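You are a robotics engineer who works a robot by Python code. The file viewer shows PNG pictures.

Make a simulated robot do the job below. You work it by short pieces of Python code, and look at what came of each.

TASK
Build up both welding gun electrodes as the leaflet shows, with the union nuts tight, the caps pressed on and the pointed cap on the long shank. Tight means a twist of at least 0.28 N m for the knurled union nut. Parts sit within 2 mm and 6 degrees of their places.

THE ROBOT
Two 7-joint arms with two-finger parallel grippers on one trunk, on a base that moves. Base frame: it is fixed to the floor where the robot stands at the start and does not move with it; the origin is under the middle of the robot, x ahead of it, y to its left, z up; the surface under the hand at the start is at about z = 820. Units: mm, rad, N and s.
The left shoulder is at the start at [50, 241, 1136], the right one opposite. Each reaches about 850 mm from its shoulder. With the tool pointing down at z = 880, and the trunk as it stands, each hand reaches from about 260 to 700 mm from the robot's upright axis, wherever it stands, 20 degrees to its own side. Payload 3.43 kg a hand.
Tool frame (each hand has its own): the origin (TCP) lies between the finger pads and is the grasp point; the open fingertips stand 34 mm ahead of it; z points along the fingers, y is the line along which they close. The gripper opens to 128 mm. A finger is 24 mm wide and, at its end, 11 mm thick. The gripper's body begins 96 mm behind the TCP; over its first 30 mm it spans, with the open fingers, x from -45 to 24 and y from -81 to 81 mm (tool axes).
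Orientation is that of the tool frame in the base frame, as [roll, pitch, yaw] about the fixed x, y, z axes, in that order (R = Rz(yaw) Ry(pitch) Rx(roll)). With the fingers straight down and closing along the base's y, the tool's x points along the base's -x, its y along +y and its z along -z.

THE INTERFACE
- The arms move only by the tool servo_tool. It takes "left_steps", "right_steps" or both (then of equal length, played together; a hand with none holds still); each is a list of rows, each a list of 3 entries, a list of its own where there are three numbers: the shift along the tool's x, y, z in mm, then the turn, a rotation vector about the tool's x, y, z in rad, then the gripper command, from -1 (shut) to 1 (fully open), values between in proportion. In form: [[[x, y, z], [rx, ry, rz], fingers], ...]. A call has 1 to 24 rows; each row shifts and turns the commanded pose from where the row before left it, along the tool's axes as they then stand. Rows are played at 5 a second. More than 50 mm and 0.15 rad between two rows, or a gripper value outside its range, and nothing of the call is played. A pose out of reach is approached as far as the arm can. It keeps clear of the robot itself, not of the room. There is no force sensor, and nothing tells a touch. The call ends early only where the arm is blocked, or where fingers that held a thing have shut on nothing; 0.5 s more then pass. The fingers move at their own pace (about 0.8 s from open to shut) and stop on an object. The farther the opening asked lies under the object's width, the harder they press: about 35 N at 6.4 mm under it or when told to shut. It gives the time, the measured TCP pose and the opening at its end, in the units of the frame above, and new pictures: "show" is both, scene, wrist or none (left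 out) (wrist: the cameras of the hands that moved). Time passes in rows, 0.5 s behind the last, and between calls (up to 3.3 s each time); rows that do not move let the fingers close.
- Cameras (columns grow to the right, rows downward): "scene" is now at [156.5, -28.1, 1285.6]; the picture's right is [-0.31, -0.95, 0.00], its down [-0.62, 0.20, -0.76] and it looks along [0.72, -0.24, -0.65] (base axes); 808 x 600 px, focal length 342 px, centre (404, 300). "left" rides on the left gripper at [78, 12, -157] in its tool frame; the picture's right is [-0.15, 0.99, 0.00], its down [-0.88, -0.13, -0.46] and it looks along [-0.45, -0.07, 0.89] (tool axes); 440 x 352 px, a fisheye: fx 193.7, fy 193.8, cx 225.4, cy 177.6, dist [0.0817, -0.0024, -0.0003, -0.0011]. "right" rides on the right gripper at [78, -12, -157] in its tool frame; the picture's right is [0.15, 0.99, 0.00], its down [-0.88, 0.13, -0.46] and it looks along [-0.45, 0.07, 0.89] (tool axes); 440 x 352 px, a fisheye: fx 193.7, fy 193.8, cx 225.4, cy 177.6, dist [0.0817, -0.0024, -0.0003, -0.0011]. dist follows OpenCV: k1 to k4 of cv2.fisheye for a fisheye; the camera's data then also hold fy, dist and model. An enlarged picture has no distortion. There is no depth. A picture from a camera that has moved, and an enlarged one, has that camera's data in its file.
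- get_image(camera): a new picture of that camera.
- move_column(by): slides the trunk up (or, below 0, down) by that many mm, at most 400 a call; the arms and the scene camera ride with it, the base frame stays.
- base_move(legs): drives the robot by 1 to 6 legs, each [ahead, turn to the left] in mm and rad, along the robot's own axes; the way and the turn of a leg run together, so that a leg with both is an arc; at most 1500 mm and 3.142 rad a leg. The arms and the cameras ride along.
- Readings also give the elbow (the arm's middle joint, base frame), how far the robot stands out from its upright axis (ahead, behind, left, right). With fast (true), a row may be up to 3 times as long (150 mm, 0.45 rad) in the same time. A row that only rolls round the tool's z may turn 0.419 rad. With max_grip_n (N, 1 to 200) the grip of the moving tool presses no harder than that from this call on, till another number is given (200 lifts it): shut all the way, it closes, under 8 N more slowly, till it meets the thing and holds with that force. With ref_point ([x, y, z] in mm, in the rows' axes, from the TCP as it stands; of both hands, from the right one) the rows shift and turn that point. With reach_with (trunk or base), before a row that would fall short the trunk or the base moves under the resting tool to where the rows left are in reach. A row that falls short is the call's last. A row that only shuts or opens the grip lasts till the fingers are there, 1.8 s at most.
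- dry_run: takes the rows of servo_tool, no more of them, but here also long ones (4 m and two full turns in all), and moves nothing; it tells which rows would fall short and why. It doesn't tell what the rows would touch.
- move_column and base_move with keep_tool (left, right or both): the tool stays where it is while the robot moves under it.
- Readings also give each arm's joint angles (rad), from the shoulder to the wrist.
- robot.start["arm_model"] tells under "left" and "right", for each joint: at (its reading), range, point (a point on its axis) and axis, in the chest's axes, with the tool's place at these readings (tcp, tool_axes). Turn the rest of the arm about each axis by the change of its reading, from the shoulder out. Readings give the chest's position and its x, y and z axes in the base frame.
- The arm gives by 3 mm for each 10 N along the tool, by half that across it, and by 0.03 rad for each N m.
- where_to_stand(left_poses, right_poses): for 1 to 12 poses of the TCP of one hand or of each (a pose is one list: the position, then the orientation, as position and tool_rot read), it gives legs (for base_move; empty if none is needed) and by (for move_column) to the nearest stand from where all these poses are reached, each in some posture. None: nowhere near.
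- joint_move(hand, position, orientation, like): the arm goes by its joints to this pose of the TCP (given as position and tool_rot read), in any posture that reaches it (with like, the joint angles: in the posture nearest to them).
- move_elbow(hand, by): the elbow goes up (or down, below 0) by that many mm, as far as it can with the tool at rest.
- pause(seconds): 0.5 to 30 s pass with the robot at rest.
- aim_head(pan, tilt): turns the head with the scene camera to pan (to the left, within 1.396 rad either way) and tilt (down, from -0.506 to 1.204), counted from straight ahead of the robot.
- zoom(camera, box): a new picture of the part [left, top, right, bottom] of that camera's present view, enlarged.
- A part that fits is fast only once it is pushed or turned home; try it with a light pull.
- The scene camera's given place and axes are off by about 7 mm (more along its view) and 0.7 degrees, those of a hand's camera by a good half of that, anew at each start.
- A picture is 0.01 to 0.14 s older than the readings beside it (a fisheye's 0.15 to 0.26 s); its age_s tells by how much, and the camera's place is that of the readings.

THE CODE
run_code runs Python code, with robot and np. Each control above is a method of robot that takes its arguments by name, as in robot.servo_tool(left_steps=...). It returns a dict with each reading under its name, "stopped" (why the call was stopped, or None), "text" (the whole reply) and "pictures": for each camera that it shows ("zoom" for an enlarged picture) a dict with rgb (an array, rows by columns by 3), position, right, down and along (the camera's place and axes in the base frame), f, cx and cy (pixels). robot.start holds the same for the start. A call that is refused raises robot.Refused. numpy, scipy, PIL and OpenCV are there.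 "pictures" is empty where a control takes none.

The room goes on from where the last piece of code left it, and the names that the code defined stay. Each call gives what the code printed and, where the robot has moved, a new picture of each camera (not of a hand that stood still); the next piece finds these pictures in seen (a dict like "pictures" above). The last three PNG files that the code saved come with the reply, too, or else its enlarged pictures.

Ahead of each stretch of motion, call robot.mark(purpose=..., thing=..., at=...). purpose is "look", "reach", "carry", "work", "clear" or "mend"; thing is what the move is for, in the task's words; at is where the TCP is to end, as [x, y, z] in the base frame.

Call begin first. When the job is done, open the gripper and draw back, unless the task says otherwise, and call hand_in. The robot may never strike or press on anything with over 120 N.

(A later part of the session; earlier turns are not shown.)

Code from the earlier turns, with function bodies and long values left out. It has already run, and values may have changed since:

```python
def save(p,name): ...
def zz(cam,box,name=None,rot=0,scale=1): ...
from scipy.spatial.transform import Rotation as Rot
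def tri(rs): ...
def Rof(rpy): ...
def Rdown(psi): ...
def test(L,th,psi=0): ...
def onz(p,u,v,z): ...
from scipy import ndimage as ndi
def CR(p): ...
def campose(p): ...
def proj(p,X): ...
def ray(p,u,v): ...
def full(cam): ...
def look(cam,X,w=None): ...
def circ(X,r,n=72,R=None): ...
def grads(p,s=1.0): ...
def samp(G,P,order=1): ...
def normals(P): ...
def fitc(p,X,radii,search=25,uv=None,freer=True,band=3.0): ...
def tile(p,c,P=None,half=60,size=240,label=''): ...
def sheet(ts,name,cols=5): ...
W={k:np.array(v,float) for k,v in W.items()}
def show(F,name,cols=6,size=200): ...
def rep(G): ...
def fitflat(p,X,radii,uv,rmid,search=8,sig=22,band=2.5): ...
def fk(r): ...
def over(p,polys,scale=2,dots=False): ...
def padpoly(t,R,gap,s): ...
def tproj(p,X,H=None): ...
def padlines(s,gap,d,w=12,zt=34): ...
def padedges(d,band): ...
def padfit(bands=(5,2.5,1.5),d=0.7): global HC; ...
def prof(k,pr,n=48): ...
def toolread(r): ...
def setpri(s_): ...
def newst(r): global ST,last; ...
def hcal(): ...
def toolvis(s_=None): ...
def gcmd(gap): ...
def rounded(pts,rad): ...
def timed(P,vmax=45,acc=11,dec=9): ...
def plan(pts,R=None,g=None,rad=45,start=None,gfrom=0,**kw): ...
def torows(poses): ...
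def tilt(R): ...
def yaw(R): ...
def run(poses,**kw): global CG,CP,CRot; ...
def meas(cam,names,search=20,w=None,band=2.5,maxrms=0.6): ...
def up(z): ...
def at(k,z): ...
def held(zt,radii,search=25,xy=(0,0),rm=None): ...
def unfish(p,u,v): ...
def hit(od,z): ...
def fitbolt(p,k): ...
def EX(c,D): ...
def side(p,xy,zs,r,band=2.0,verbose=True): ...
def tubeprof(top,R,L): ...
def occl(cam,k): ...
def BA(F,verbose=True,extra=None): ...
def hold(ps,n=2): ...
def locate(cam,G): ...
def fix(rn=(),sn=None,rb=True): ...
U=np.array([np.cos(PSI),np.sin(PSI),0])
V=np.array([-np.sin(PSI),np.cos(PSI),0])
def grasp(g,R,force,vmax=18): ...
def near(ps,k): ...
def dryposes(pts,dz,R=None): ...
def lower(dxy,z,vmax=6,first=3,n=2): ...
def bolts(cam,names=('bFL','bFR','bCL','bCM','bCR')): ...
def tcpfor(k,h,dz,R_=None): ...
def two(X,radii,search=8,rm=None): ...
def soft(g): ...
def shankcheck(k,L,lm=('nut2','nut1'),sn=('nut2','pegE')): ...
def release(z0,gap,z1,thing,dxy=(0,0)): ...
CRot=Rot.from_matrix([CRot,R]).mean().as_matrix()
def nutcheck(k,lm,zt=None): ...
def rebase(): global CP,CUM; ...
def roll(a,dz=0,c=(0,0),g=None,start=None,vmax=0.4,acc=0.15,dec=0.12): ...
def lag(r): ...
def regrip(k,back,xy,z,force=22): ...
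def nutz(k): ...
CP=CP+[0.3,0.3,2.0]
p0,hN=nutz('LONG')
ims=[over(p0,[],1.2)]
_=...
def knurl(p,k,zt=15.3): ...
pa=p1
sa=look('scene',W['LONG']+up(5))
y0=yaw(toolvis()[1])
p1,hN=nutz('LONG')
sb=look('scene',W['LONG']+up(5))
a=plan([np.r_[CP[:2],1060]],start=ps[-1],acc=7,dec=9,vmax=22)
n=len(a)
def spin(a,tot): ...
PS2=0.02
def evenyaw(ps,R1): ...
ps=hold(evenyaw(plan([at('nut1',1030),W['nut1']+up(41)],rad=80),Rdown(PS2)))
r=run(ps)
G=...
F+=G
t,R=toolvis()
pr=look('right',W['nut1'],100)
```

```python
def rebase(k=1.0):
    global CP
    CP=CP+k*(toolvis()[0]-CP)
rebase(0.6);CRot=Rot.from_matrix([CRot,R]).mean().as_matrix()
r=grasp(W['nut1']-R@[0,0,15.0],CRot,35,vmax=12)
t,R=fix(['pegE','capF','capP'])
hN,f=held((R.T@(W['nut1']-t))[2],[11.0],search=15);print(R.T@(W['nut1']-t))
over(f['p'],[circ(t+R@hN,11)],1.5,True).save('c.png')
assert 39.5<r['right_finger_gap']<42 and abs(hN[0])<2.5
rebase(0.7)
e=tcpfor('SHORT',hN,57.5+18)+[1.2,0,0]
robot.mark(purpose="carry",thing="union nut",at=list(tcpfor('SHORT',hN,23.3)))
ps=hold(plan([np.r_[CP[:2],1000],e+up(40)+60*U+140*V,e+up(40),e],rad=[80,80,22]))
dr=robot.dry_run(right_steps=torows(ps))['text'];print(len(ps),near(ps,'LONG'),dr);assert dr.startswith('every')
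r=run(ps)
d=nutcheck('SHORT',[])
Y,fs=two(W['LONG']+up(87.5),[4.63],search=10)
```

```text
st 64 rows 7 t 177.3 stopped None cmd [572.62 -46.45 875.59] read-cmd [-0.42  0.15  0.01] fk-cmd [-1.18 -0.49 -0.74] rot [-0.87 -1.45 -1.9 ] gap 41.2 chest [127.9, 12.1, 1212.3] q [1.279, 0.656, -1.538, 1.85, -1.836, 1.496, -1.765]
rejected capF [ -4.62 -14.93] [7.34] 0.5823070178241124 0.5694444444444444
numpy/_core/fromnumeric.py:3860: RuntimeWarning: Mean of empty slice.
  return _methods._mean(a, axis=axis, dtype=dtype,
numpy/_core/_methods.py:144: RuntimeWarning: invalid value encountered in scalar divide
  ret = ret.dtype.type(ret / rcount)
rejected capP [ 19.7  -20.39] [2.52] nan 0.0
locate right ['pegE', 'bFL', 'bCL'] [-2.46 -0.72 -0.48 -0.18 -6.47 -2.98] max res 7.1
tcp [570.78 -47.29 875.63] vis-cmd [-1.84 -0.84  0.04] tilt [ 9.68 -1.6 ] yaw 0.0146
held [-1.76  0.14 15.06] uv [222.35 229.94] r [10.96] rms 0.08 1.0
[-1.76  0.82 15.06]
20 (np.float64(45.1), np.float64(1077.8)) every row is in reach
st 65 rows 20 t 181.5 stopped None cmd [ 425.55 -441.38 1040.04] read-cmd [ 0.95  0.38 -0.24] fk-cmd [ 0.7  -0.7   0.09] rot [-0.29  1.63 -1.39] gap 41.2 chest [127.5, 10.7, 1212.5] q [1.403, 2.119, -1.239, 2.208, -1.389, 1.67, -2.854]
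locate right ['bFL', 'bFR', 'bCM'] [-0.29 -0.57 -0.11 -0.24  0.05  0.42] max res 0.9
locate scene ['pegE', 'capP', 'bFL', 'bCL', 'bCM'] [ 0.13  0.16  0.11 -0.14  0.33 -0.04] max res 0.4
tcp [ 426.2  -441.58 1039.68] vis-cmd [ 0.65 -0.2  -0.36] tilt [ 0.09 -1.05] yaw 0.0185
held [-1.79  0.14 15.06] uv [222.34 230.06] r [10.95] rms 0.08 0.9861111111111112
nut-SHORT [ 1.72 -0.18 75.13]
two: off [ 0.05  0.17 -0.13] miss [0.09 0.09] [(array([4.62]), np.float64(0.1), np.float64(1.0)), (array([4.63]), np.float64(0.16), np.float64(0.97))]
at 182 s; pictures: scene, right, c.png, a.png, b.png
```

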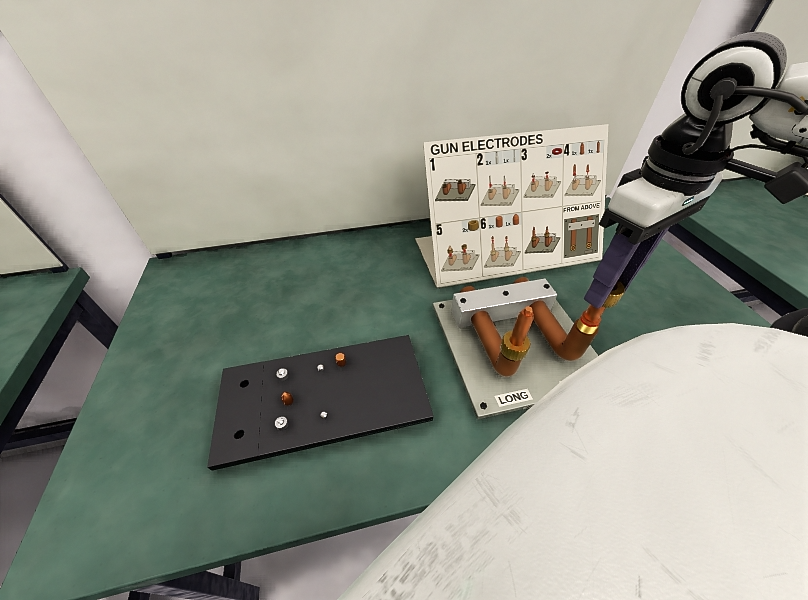

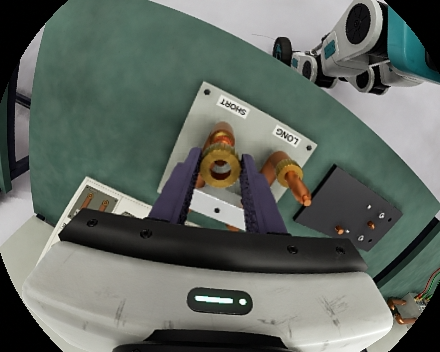

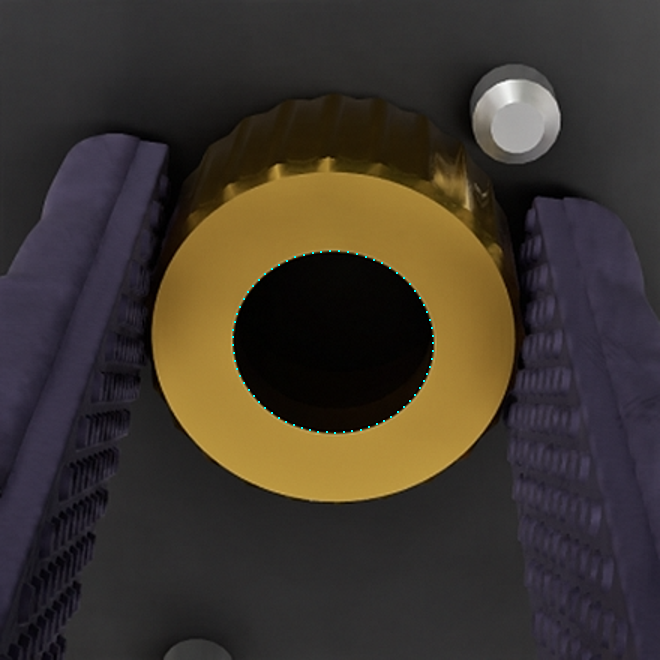

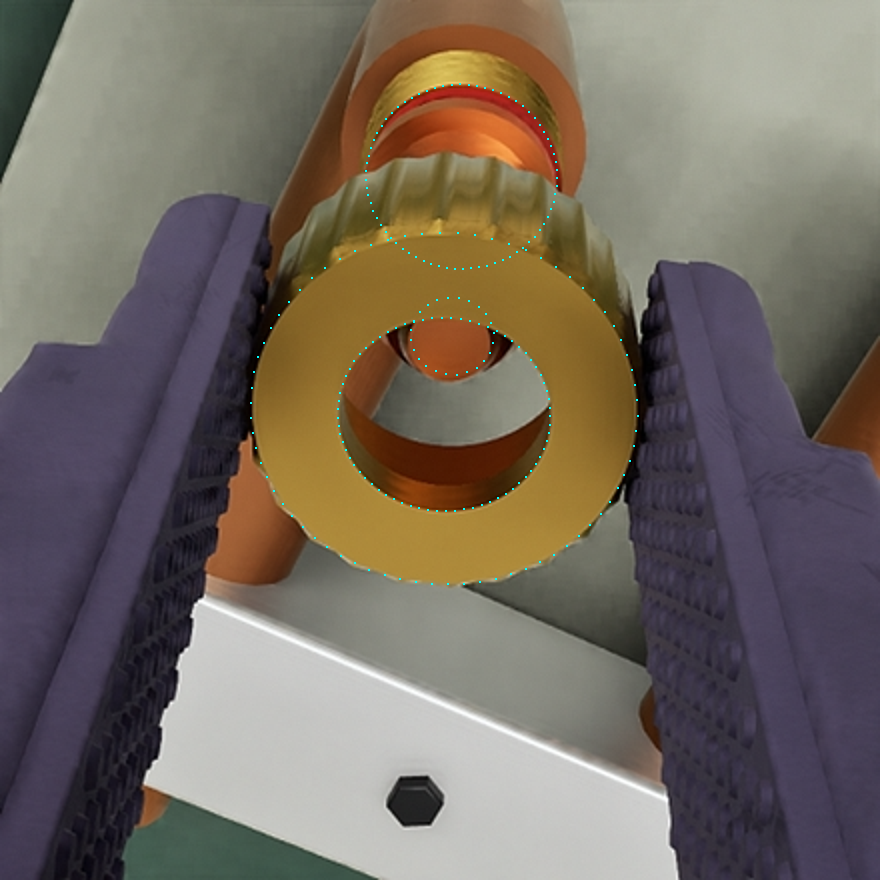

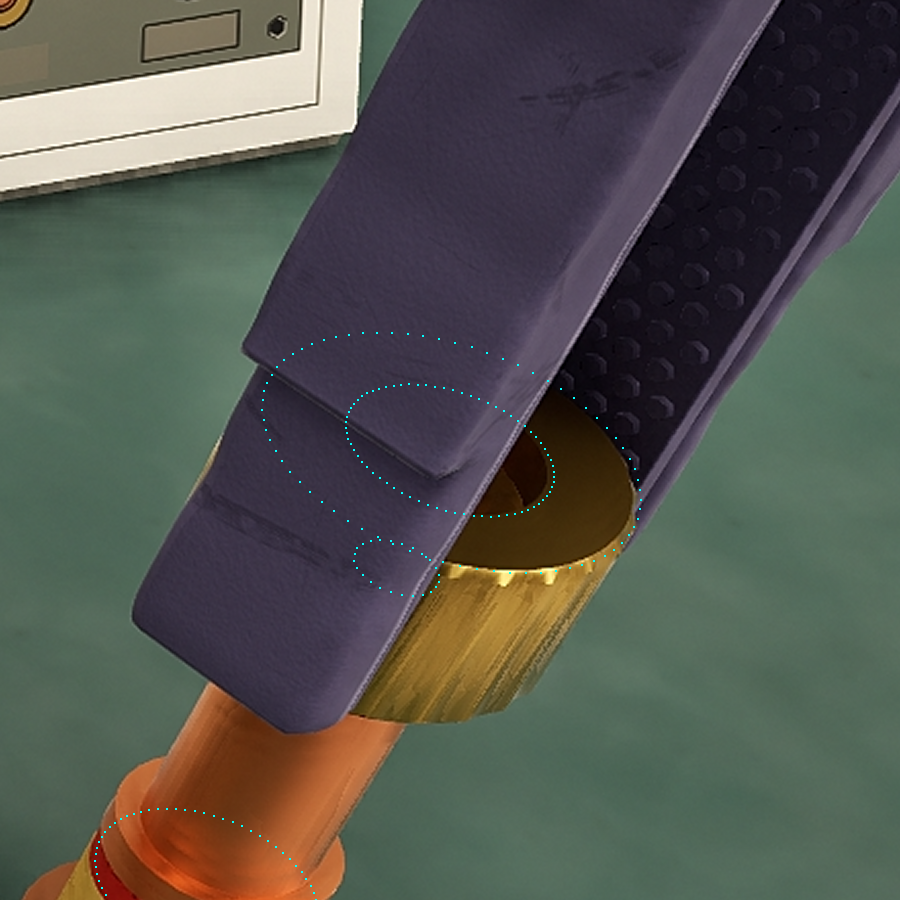

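```python
rebase(0.5)
r=lower([-0.95,0.0],CP[2]-d[2]+37,vmax=7,first=3)
d=nutcheck('SHORT',[])
if np.linalg.norm(d[:2])<1.6 and d[2]<39:
    rebase()
    r=lower(-0.75*d[:2],CP[2]-d[2]+19.5,vmax=4,first=2)
    d=nutcheck('SHORT',[])
```

```text
st 66 rows 11 t 183.8 stopped None cmd [ 424.92 -441.48 1001.73] read-cmd [ 0.18  0.38 -0.83] fk-cmd [ 0.39 -0.45  0.54] rot [-0.54  1.38 -1.91] gap 41.2 chest [127.4, 10.7, 1212.5] q [1.372, 2.133, -1.361, 2.232, -1.464, 1.539, -2.857]
locate right ['bFL', 'bFR'] [ 0.52  0.52 -0.01  0.31 -0.35  0.84] max res 0.2
locate scene ['pegE', 'capP', 'bFL', 'bCL', 'bCM'] [ 0.18  0.13  0.1  -0.15  0.27  0.01] max res 0.4
tcp [ 425.67 -440.47 1000.92] vis-cmd [ 0.74  1.01 -0.81] tilt [ 0.74 -0.76] yaw 0.0184
held [-1.81  0.09 15.06] uv [222.03 230.16] r [10.99] rms 0.32 0.6805555555555556
nut-SHORT [ 1.23  0.88 36.37]
st 67 rows 9 t 185.7 stopped None cmd [ 424.74 -441.13  984.06] read-cmd [-0.64 -1.07  4.24] fk-cmd [-0.77  0.22  2.82] rot [-0.66  2.77 -1.62] gap 41.2 chest [126.8, 13.2, 1211.3] q [1.358, 2.135, -1.408, 2.232, -1.492, 1.489, -2.862]
locate right ['bFL', 'bFR'] [ 0.68  0.78 -1.44  0.04 -0.23  0.99] max res 0.3
locate scene ['pegE', 'capP', 'bFL', 'bCL', 'bCM'] [ 0.21  0.2   0.06 -0.18  0.36 -0.02] max res 0.4
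tcp [ 424.81 -441.34  986.87] vis-cmd [ 0.07 -0.21  2.82] tilt [-0.78 -1.15] yaw 0.0189
held [-1.71  0.14 15.06] uv [222.43 229.63] r [10.96] rms 0.08 0.7361111111111112
nut-SHORT [ 0.25  0.06 22.32]
at 186 s; pictures: scene, right, a.png, b.png
```

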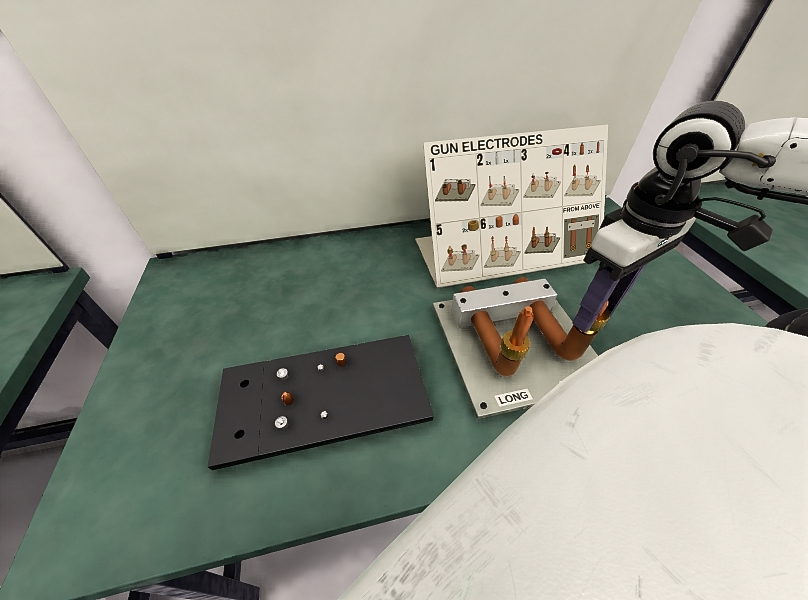

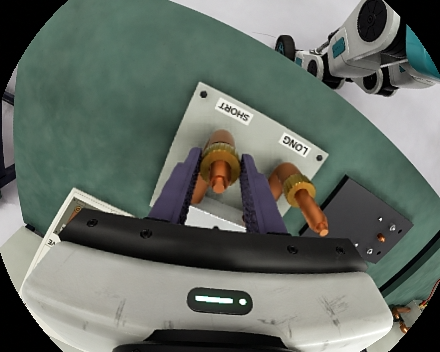

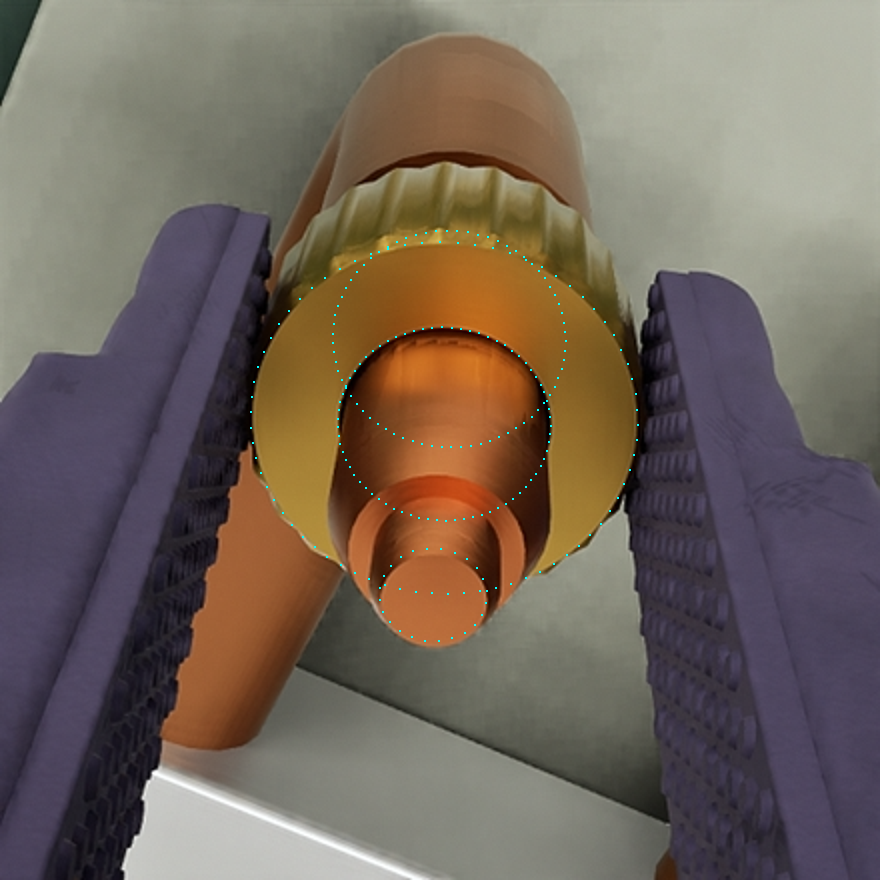

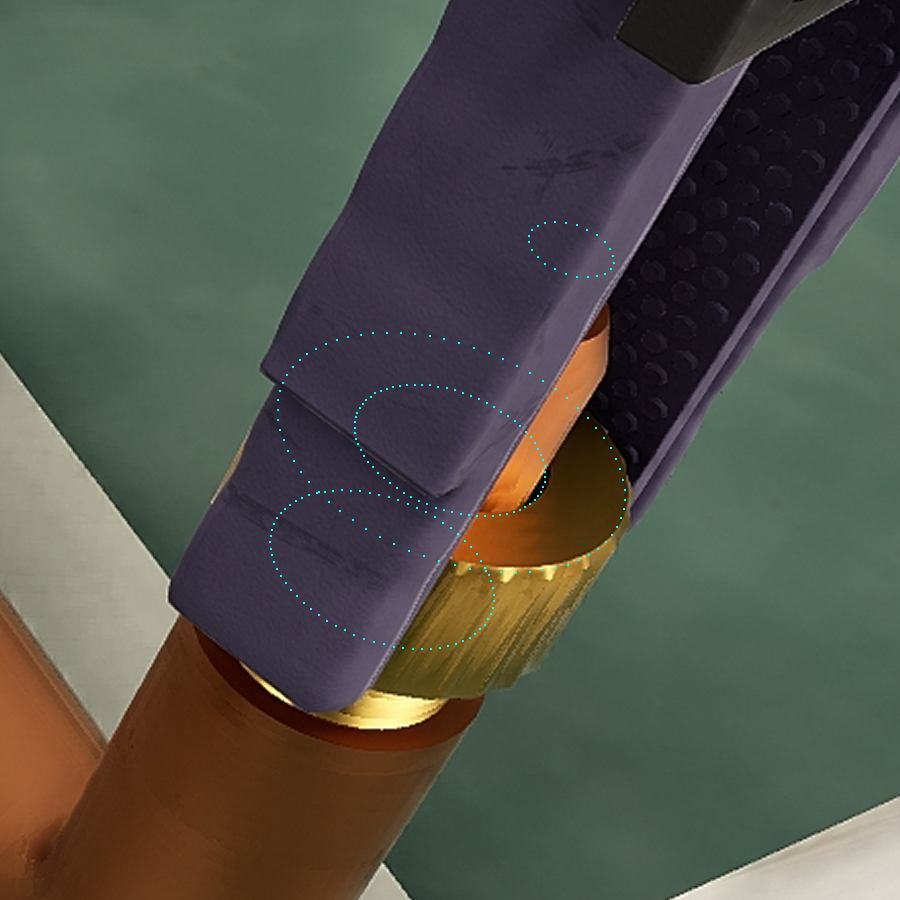

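```python
hN=np.array([-1.85,0.13,14.6])
robot.mark(purpose="work",thing="union nut",at=list(W['SHORT']+up(15.4+14)))
ps=hold(roll(5.76,-0.8,hN),2);dr=robot.dry_run(right_steps=torows(ps))['text'];print(dr);assert dr.startswith('every')
r=run(ps)
def nutz(k,z=18):
    t,R=fix([],None)
    o=W[k]+up(z);p=look('right',o,90);f=fitc(p,o,[11.0,19.85],search=14,band=2);oo,dd=ray(p,*f['uv'])
    Y,e=tri([(oo,dd),(W[k],np.array([0,0,1.]))]);print('nut top',Y-W[k],np.array(e),f['r'],'in tool',R.T@(Y-t));return p,R.T@(Y-t),(Y-W[k])[2]
p1,_,zn=nutz('SHORT',21)
over(p1,[],1.6).save('a.png')
```

```text
every row is in reach
st 68 rows 20 t 189.8 stopped None cmd [ 425.07 -442.03  983.26] read-cmd [-0.07 -0.47  2.04] fk-cmd [-1.13  0.06  1.57] rot [ 0.08  1.86 -6.52] gap 41.2 chest [127.3, 12.7, 1211.4] q [1.216, 2.152, -1.337, 2.232, -1.459, 1.403, 2.894]
locate right ['bFL', 'bFR', 'bCR'] [-0.1   0.61 -0.04 -1.36 -0.63  1.52] max res 2.9
tcp [ 424.93 -442.01  985.24] vis-cmd [-0.14  0.03  1.99] tilt [ 0.53 -1.81] yaw 0.5377
nut top [-0.04  0.06 21.13] [0.07 0.07] [11.01 19.84] in tool [-1.53  0.07 14.61]
at 190 s; pictures: scene, right, a.png
```

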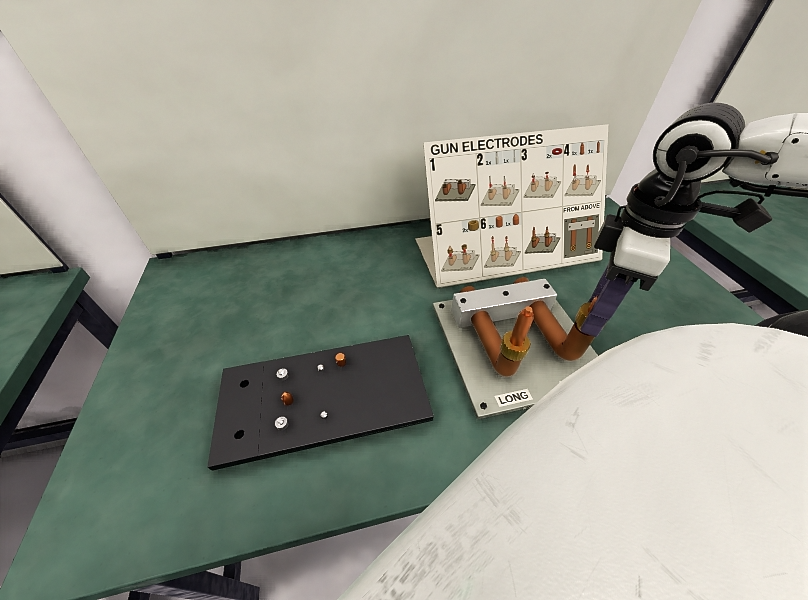

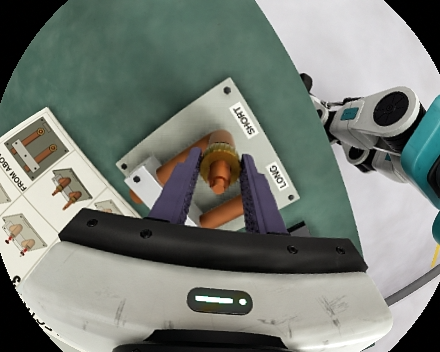

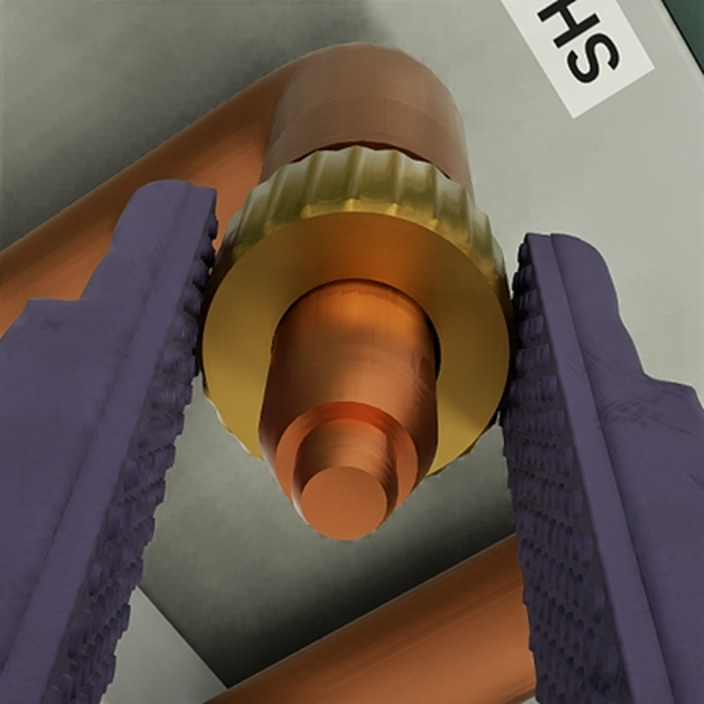

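```python
def regrip(k,back,xy,z,force=35):
    ps=[(CP,CRot,gcmd(54))];rr=roll(-back,start=ps[-1],vmax=0.415,acc=0.2,dec=0.16);tg=np.r_[xy,z]
    ps+=[(CP+(tg-CP)*min(1,(i+1)/10),q[1],q[2]) for i,q in enumerate(rr)];ps+=[ps[-1],(ps[-1][0],ps[-1][1],-1)]
    return run(ps,max_grip_n=force)
ims=[]
for i in range(3):
    rebase(0.6)
    r=regrip('SHORT',5.8,W['SHORT'][:2],W['SHORT'][2]+zn+14)
    assert r['stopped'] is None and 39.5<r['right_finger_gap']<42.5
    p0,hN,zn=nutz('SHORT',zn);assert abs(hN[0])<2.4
    r=run(hold(roll(5.8,-1.95,hN),2))
    p1,_,z2=nutz('SHORT',zn-2);ims+=[over(p0,[],1),over(p1,[],1)]
    ok=zn-z2>1.1;zn=z2
    if r['stopped'] or lag(r)>0.007 or not ok: print('resists');break
sheet(ims,'a.png',2)
```

```text
st 69 rows 20 t 195.2 stopped None cmd [ 426.26 -441.24  984.63] read-cmd [-0.16 -0.26 -0.93] fk-cmd [-1.58  0.5  -1.52] rot [0.2  3.88 1.52] gap 41.2 chest [127.3, 12.7, 1211.4] q [1.356, 2.131, -1.419, 2.232, -1.499, 1.48, -2.902]
locate right ['bFL', 'bFR'] [-0.14  0.09 -0.63 -0.13  0.2  -0.26] max res 0.1
tcp [ 425.93 -441.45  983.06] vis-cmd [-0.33 -0.21 -1.58] tilt [-2.31 -0.46] yaw 0.0608
nut top [ 0.   -0.03 21.24] [0.03 0.03] [10.98 19.79] in tool [-0.37  0.16 12.32]
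st 70 rows 20 t 199.3 stopped None cmd [ 426.38 -441.39  982.68] read-cmd [-1.18 -1.11 -1.58] fk-cmd [-0.87  0.11 -1.17] rot [-2.01  1.59  1.88] gap 41.2 chest [127.3, 12.7, 1211.5] q [1.21, 2.145, -1.344, 2.232, -1.468, 1.391, 2.89]
locate right ['bFL', 'bFR', 'bCR'] [ 0.24  0.81  0.51  0.53 -0.63  0.79] max res 1.4
tcp [ 425.5  -441.56  981.68] vis-cmd [-0.88 -0.17 -1.01] tilt [ 0.82 -2.  ] yaw 0.5453
nut top [-0.07  0.1  18.9 ] [0.13 0.13] [11.01 19.84] in tool [-0.81  0.03 13.27]
st 71 rows 20 t 204.8 stopped None cmd [ 426.26 -441.24  982.4 ] read-cmd [-0.76 -0.96 -0.8 ] fk-cmd [-0.78  0.6  -0.53] rot [-0.83  3.   -1.29] gap 41.1 chest [127.3, 12.7, 1211.3] q [1.37, 2.129, -1.431, 2.232, -1.506, 1.482, -2.899]
locate right ['bFL', 'bFR'] [ 0.71  0.74  0.43  0.66 -0.54  0.08] max res 0.1
tcp [ 426.3  -441.35  982.08] vis-cmd [ 0.04 -0.11 -0.32] tilt [-0.7 -0.7] yaw 0.0583
nut top [-0.    0.01 19.53] [0.01 0.01] [11.   19.84] in tool [ 0.02  0.13 13.05]
st 72 rows 20 t 208.9 stopped None cmd [ 426.31 -441.21  980.45] read-cmd [ 0.19 -1.79 -1.45] fk-cmd [-0.32  0.01  0.09] rot [ 0.25  0.87 -1.25] gap 41.1 chest [127.2, 13.1, 1211.7] q [1.206, 2.145, -1.347, 2.231, -1.47, 1.382, 2.894]
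locate right ['bFL', 'bFR', 'bCR'] [-0.41  1.32  1.29  0.07 -0.43  2.12] max res 1.2
tcp [ 426.06 -441.53  980.32] vis-cmd [-0.25 -0.32 -0.13] tilt [ 1.33 -0.21] yaw 0.5435
nut top [-0.    0.   17.09] [0. 0.] [11.   19.82] in tool [-0.3   0.16 13.74]
st 73 rows 20 t 214.4 stopped None cmd [ 426.26 -441.24  980.59] read-cmd [ 0.54 -0.46  0.11] fk-cmd [ 0.19 -0.97  0.21] rot [3.61 1.98 3.46] gap 41.1 chest [127.9, 12.1, 1211.4] q [1.37, 2.129, -1.436, 2.227, -1.506, 1.477, -2.908]
locate right ['bFL', 'bFR'] [ 0.23  0.38 -0.02  0.29 -0.17 -0.4 ] max res 0.1
tcp [ 427.06 -441.31  980.7 ] vis-cmd [ 0.81 -0.07  0.11] tilt [-0.04  3.38] yaw 0.0625
nut top [-0.01  0.03 17.74] [0.03 0.03] [11.   19.82] in tool [ 0.81  0.1  13.46]
st 74 rows 20 t 218.5 stopped None cmd [ 426.19 -440.86  978.64] read-cmd [ 0.01 -1.14 -0.24] fk-cmd [ 0.53 -0.74  0.4 ] rot [ 2.9   3.02 -1.77] gap 41.1 chest [127.9, 12.3, 1211.6] q [1.218, 2.14, -1.358, 2.227, -1.471, 1.388, 2.892]
locate right ['bFL', 'bFR', 'bCR'] [ 0.43  0.73  0.76  0.26 -0.9   3.14] max res 1.6
tcp [ 426.62 -441.03  979.23] vis-cmd [ 0.43 -0.17  0.59] tilt [-0.35  2.63] yaw 0.544
nut top [-0.06  0.09 15.49] [0.11 0.11] [10.99 19.82] in tool [ 0.45  0.08 14.24]
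at 219 s; pictures: scene, right, a.png
```

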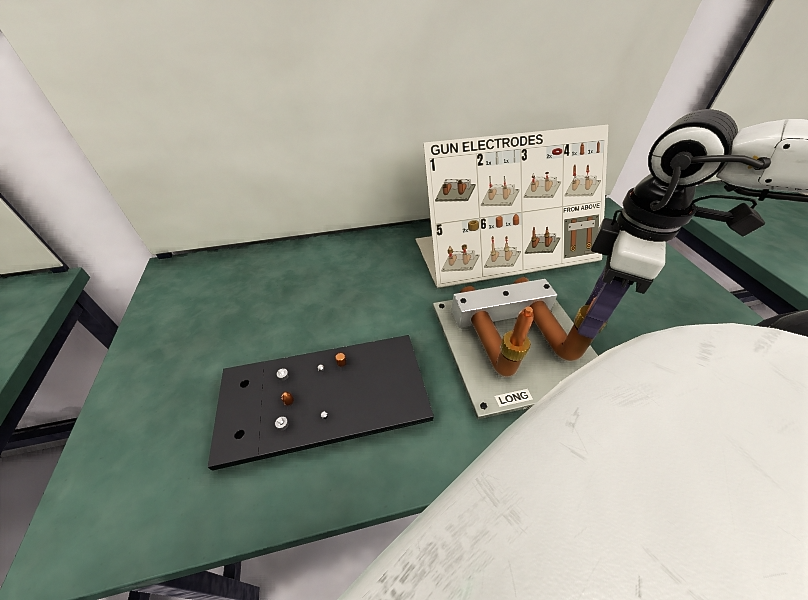

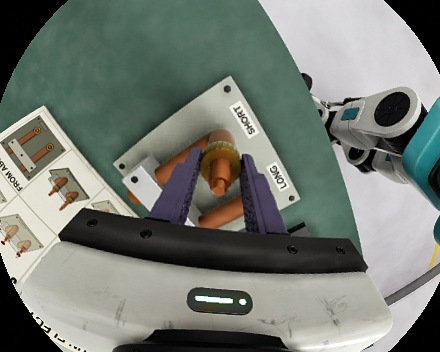

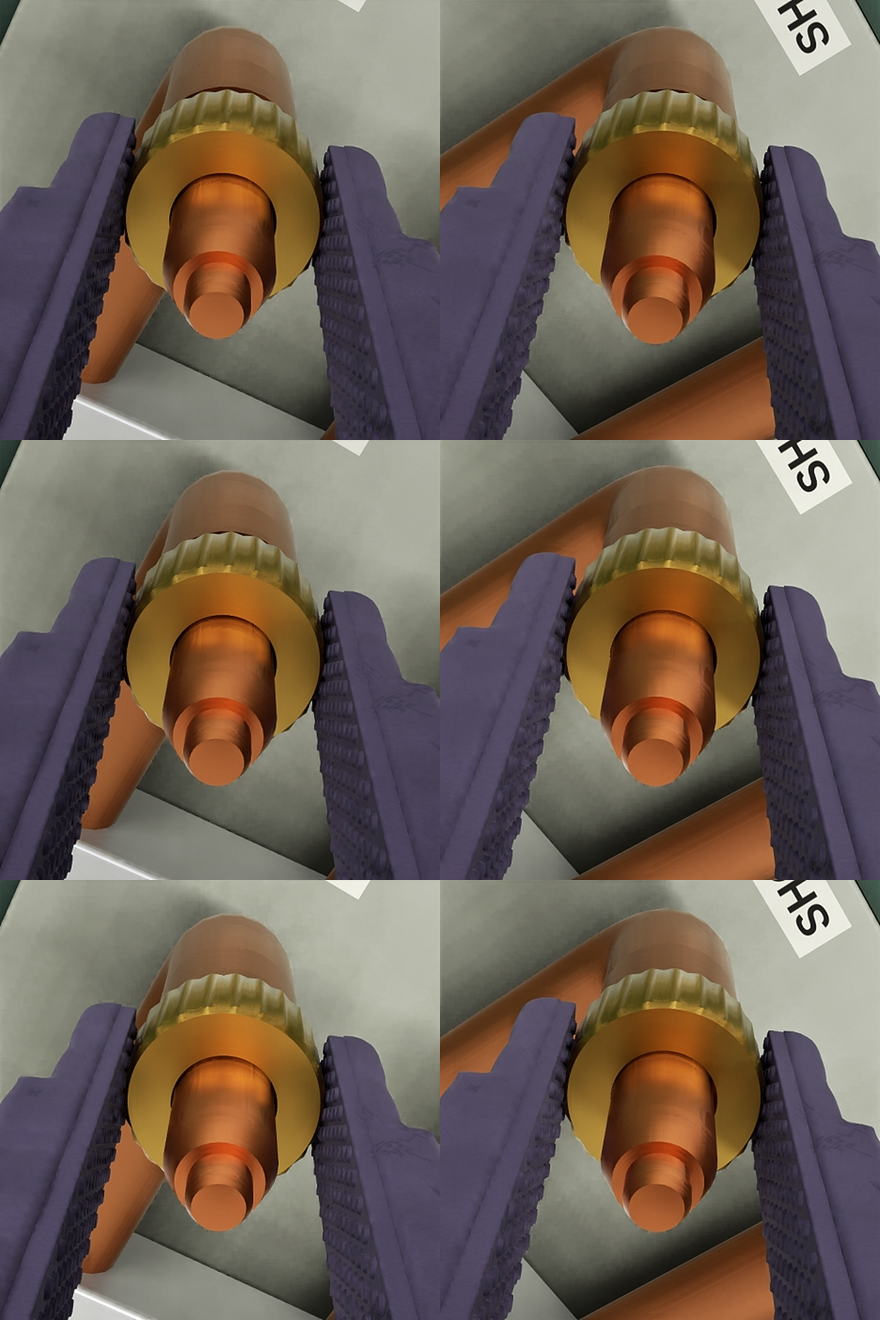

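```python
rebase(0.6)
r=regrip('SHORT',5.8,W['SHORT'][:2],W['SHORT'][2]+15.7+13.5,force=200)
p0,hN,zn=nutz('SHORT',zn);assert abs(hN[0])<2.4
l0=lag(r);ims=[over(p0,[],1.2)]
for a in(2.35,0.3,0.3,0.3,0.3):
    r=run(hold(roll(a,-a/3.3,hN,vmax=0.35 if a>1 else 0.09,dec=0.05),2))
    p1,hN2,zn=nutz('SHORT',15.3);ims.append(over(p1,[],1.2));print('lag vis',(yaw(toolvis()[1])-yaw(CRot)+np.pi)%(2*np.pi)-np.pi,knurl(p1,'SHORT'))
    if r['stopped'] or lag(r)>0.017: print('resists');break
sheet(ims,'a.png',3)
```

```text
st 75 rows 20 t 224.2 stopped None cmd [ 426.26 -441.24  978.7 ] read-cmd [-0.06 -0.36 -0.4 ] fk-cmd [ 0.03 -0.99 -0.4 ] rot [-1.24  1.31  4.05] gap 40.7 chest [127.8, 11.9, 1211.3] q [1.368, 2.128, -1.443, 2.232, -1.517, 1.47, -2.902]
locate right ['bFL', 'bFR'] [ 0.05  0.24  0.04  0.17 -0.04  0.2 ] max res 0.0
tcp [ 426.25 -441.31  978.35] vis-cmd [-0.   -0.07 -0.35] tilt [ 0.51 -1.59] yaw 0.0637
nut top [-0.    0.03 15.59] [0.03 0.03] [10.99 19.83] in tool [-0.    0.12 13.26]
st 76 rows 14 t 227.1 stopped None cmd [ 426.16 -441.05  977.99] read-cmd [-0.16 -1.65  1.01] fk-cmd [-0.62 -1.62 -0.33] rot [ 0.29  1.77 18.42] gap 41.3 chest [127.8, 11.9, 1211.6] q [1.309, 2.136, -1.414, 2.231, -1.501, 1.433, -0.574]
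locate right ['bCL', 'bCM', 'bCR'] [-0.67  0.54 -0.83 -0.25  0.77  1.43] max res 0.7
tcp [ 425.3  -442.27  978.22] vis-cmd [-0.86 -1.22  0.23] tilt [-0.76 -0.47] yaw -2.2707
nut top [ 0.01 -0.01 16.15] [0.01 0.01] [10.95 19.81] in tool [ 1.41  0.09 12.57]
lag vis 0.019853030964166685 (np.int64(24), {22: 0.112, 24: -0.072})
resists
at 227 s; pictures: scene, right, a.png
```

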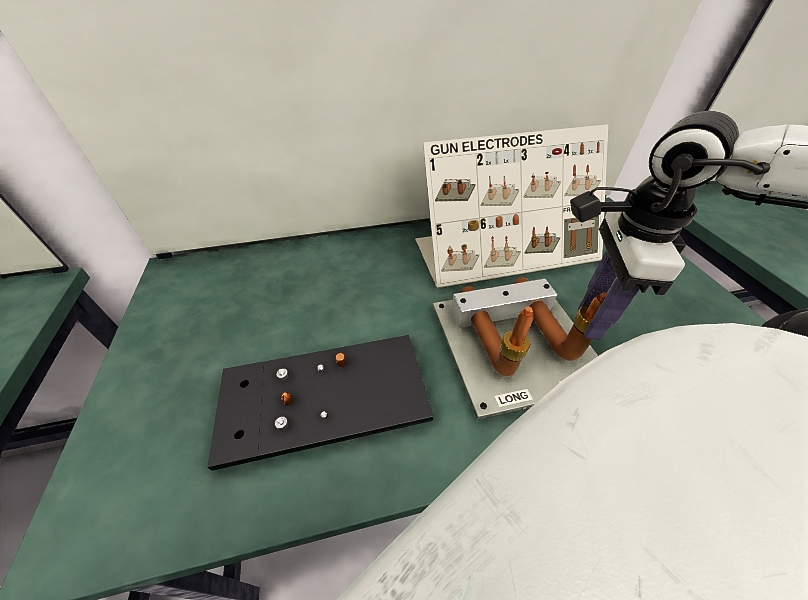

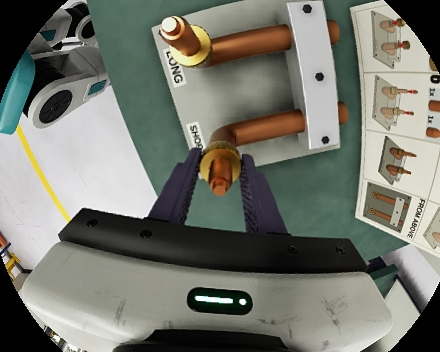

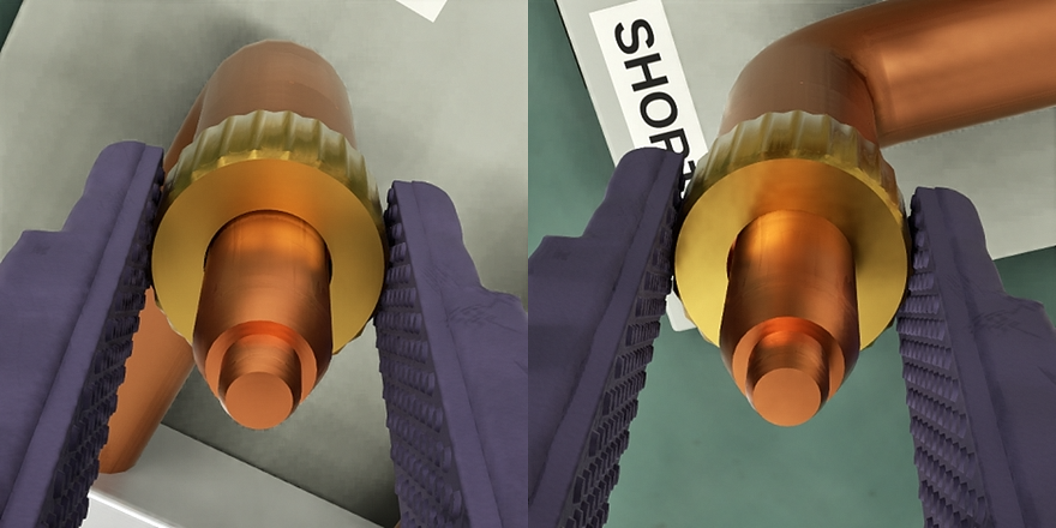

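```python
robot.mark(purpose="clear",thing="union nut",at=[float(CP[0]),float(CP[1]),1062.])
ps=[(CP,CRot,gcmd(54))]
a=plan([np.r_[CP[:2],1062]],start=ps[-1],acc=8,dec=11,vmax=24);n=len(a)
r=run(ps+spin(a,0.08*(n-1)));print('lag after release',lag(r))
PS3=-0.85
robot.mark(purpose="reach",thing="flat cap",at=list(W['capF']+up(16.7)))
ps=hold(evenyaw(plan([at('LONG',1068)+30*U,at('capF',1000),W['capF']+up(40)],g=gcmd(28),gfrom=0.1,rad=[50,70]),Rdown(PS3)));print(near(ps,'LONG'))
r=run(ps)
G=meas('right',['pegE','capP','capF'])+bolts('right',['bFL','bCL'])+meas('scene',['pegE','capP'])+bolts('scene',['bFL','bCL','bCM']);rep(G);F+=G;BA(F,False,EX)
t,R=toolvis();print('vis-cmd',t-CP,tilt(R),yaw(R),'part in tool',R.T@(W['capF']-t),W['capF'],W['LONG'],W['SHORT'])
pr=look('right',W['capF']);over(pr,[circ(W['capF'],7.3),circ(W['capF']-up(20),8)],2,True).save('a.png')
psn=look('scene',(W['LONG']+W['SHORT'])/2+up(35))
over(psn,[circ(W['LONG']+up(87.5),4.63,24),circ(W['LONG']+up(78.5),8,24),circ(W['LONG']+up(15.3),19.85,48),circ(W['SHORT']+up(15.3),19.85,48),circ(W['SHORT']+up(57.5),4.63,24)],2,True).save('b.png')
```

```text
st 77 rows 8 t 229.6 stopped None cmd [ 426.16 -441.05 1062.  ] read-cmd [-0.86 -0.05  0.1 ] fk-cmd [-0.99 -1.26  0.12] rot [-2.13  0.44 -1.38] gap 54.5 chest [127.8, 12.0, 1211.6] q [1.374, 2.121, -1.141, 2.189, -1.337, 1.721, -1.028]
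lag after release -0.0013804518633031668
turn per row 0.06403405969629429
(np.float64(28.8), np.float64(1064.4))
st 78 rows 18 t 233.3 stopped None cmd [629.33 -93.13 895.33] read-cmd [-1.03 -0.07 -0.83] fk-cmd [-0.53 -0.49 -1.36] rot [-1.26  3.67  1.44] gap 28.2 chest [127.8, 11.9, 1211.9] q [1.234, 0.728, -1.375, 1.703, -1.819, 1.574, -1.148]
0 pegE right [0.1  1.47] [3.03] 0.06 1.0
1 capP right [1.03 1.75] [2.52] 0.04 1.0
2 capF right [0.02 1.99] [7.04] 0.39 0.94
3 bFL right [-1.16  0.93] [1.59] 0 0.99
4 pegE scene [ 0.24 -0.37] [3.] 0.05 1.0
5 capP scene [ 0.19 -0.37] [2.53] 0.06 0.97
6 bFL scene [-0.   -0.16] [1.22] 0 0.99
7 bCL scene [ 0.09 -0.2 ] [1.41] 0 1.0
8 bCM scene [-0.03 -0.12] [1.46] 0 1.0
BA rms 0.44 []
vis-cmd [-1.24  0.05 -1.3 ] [-3.51 -1.1 ] -0.8483633062470421 part in tool [-0.93  0.97 38.63] [629.3  -93.17 855.4 ] [ 462.24 -326.82  919.58] [ 426.25 -441.28  949.54]
at 233 s; pictures: scene, right, a.png, b.png
```

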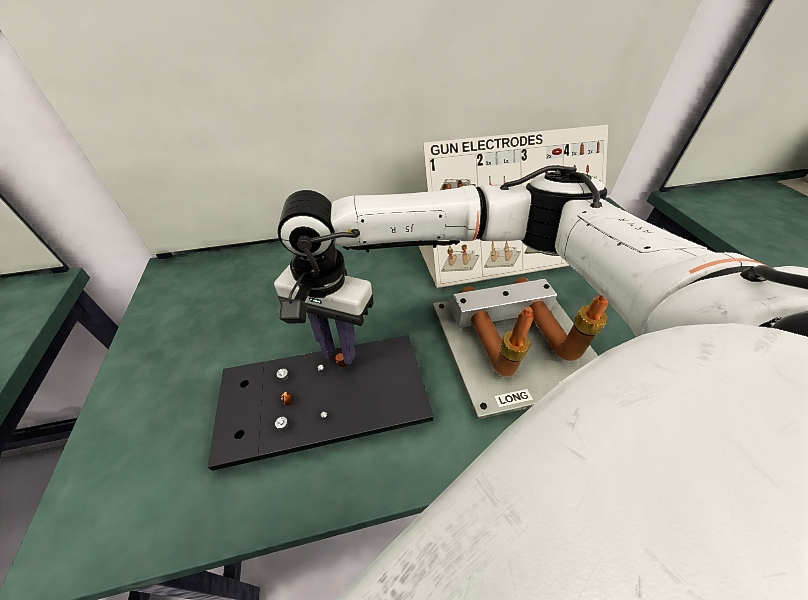

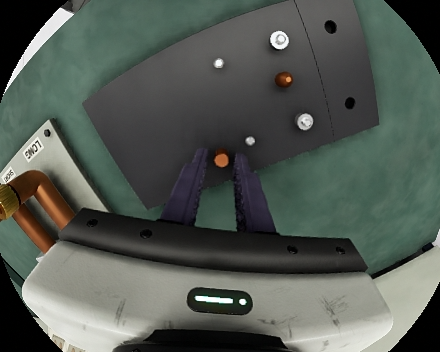

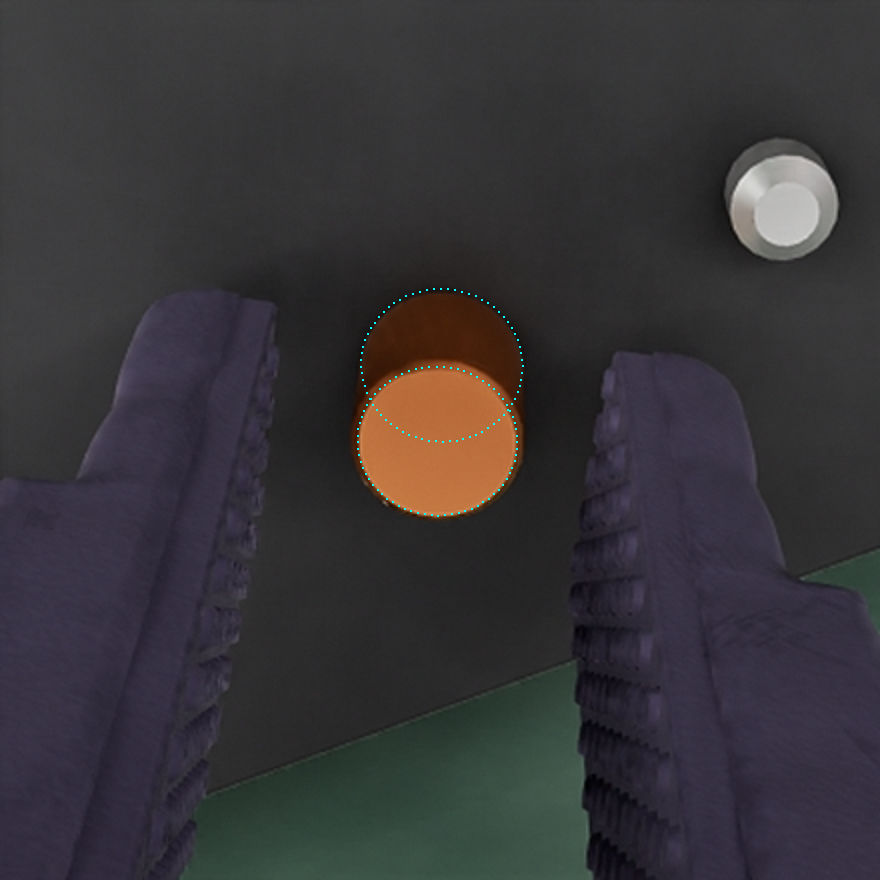

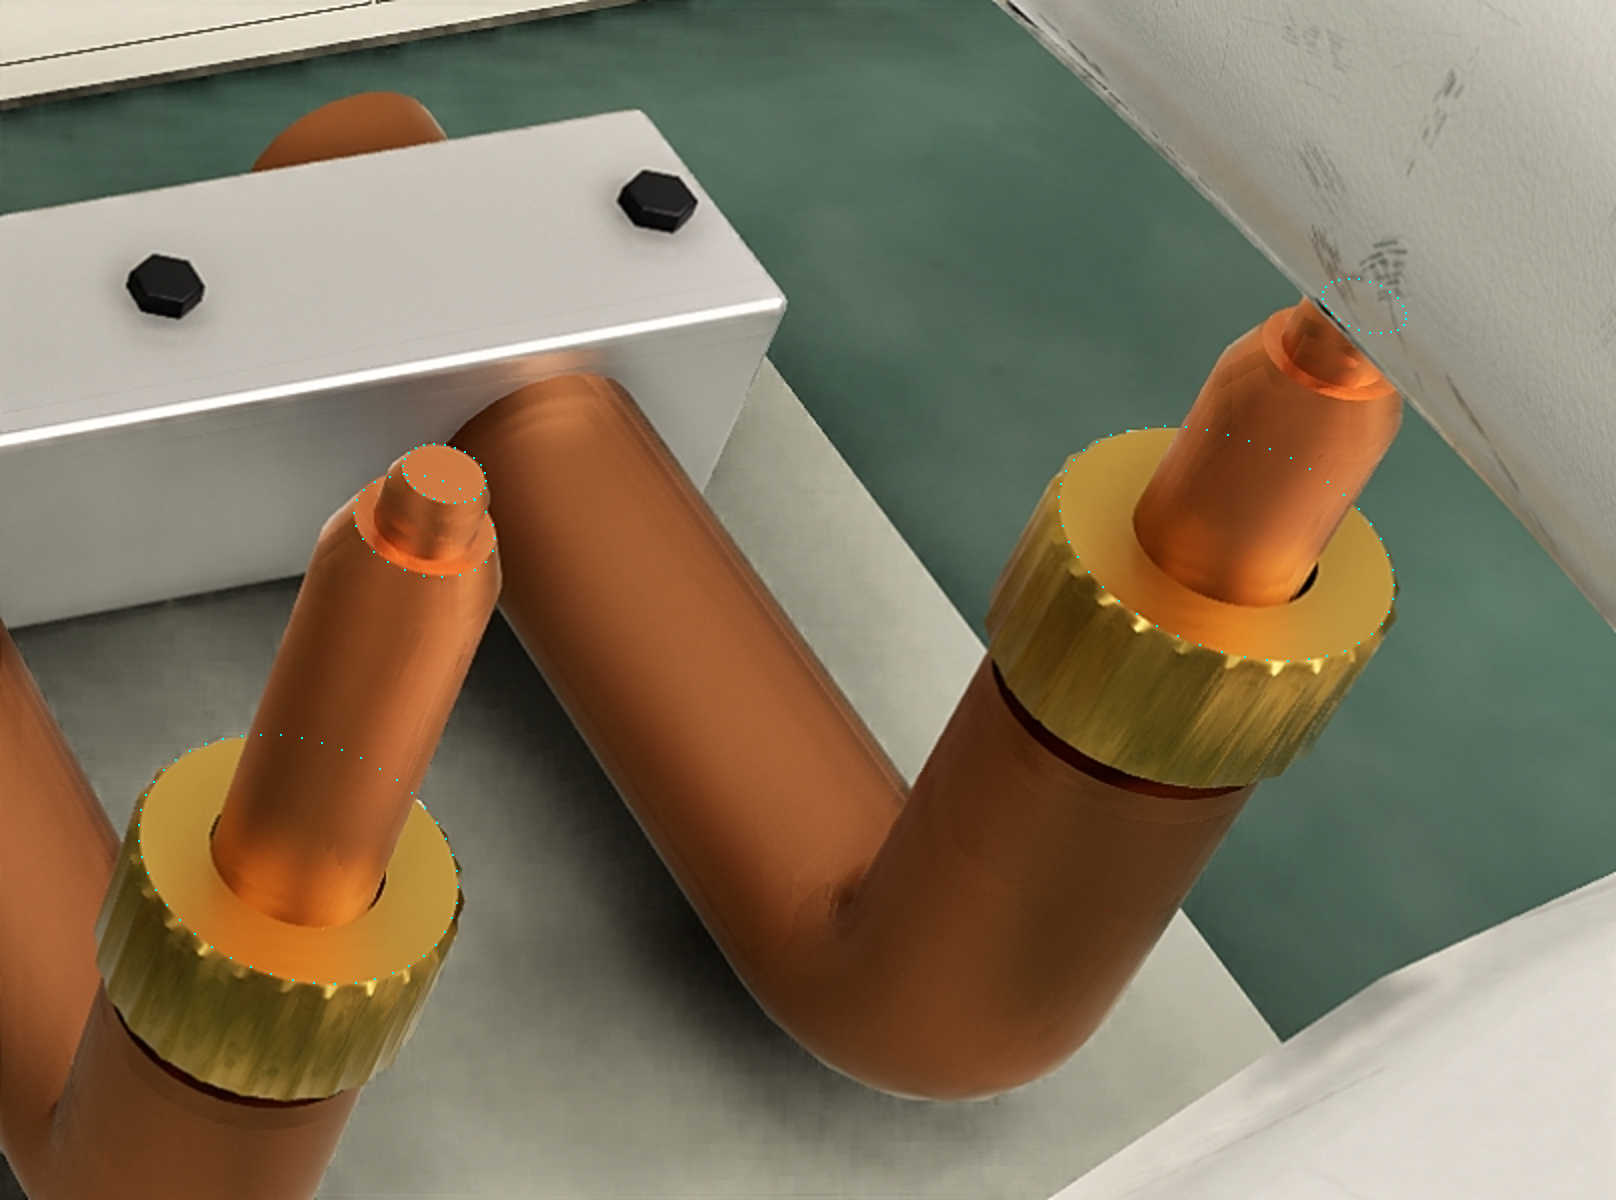

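```python
fs=[fitc(q,W['SHORT']+up(57.5),[4.63],search=10,band=2) for q in(p0,p1)]
Y,e=tri([ray(f['p'],*f['uv']) for f in fs]);print(Y-W['SHORT'],e,[hit(ray(f['p'],*f['uv']),W['SHORT'][2]+57.4)-W['SHORT'] for f in fs])
W['topS']=np.r_[Y[:2],W['SHORT'][2]+57.4];W['topL']=W['LONG']+[0.05,0.1,87.4]
rebase(0.7);CRot=Rot.from_matrix([CRot,R]).mean().as_matrix()
r=grasp(W['capF']-R@[0,0,17.5],CRot,200,vmax=10)
t,R=fix(['pegE','capP'],['pegE','capP'])
hC,f=held((R.T@(W['capF']-t))[2],[7.2],search=15,rm=3);print(R.T@(W['capF']-t))
fC=hC+R.T@up(-20)
over(f['p'],[circ(t+R@hC,7.2),circ(t+R@fC,8)],2,True).save('a.png')
over(look('scene',W['capF']),[circ(t+R@hC,7.2,30),circ(t+R@fC,8,30)],1.5,True).save('b.png')
```

```text
[ 0.32 -0.09 57.91] [np.float64(0.1540108471402428), np.float64(0.15401084714018368)] [array([ 0.53,  0.08, 57.4 ]), array([ 0.21, -0.49, 57.4 ])]
st 79 rows 6 t 235.1 stopped None cmd [629.36 -93.16 872.9 ] read-cmd [-0.36 -1.14  0.  ] fk-cmd [-0.44 -1.44 -0.  ] rot [-0.87  2.36 -1.07] gap 14.8 chest [127.8, 11.9, 1211.9] q [1.201, 0.723, -1.393, 1.682, -1.848, 1.534, -1.157]
locate right ['pegE', 'capP', 'bFL'] [-0.81  0.24 -0.04  0.07 -0.13  0.47] max res 0.3
locate scene ['pegE', 'capP', 'bFL', 'bCL', 'bCM'] [ 0.15  0.12  0.1  -0.08  0.25 -0.01] max res 0.5
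tcp [628.24 -94.02 872.87] vis-cmd [-1.12 -0.87 -0.03] tilt [-3.98 -1.35] yaw -0.8498
held [-0.06 -0.02 17.46] uv [223.47 220.46] r [7.06] rms 0.53 0.7638888888888888
[-0.09  1.42 17.46]
at 235 s; pictures: scene, right, a.png, b.png
```

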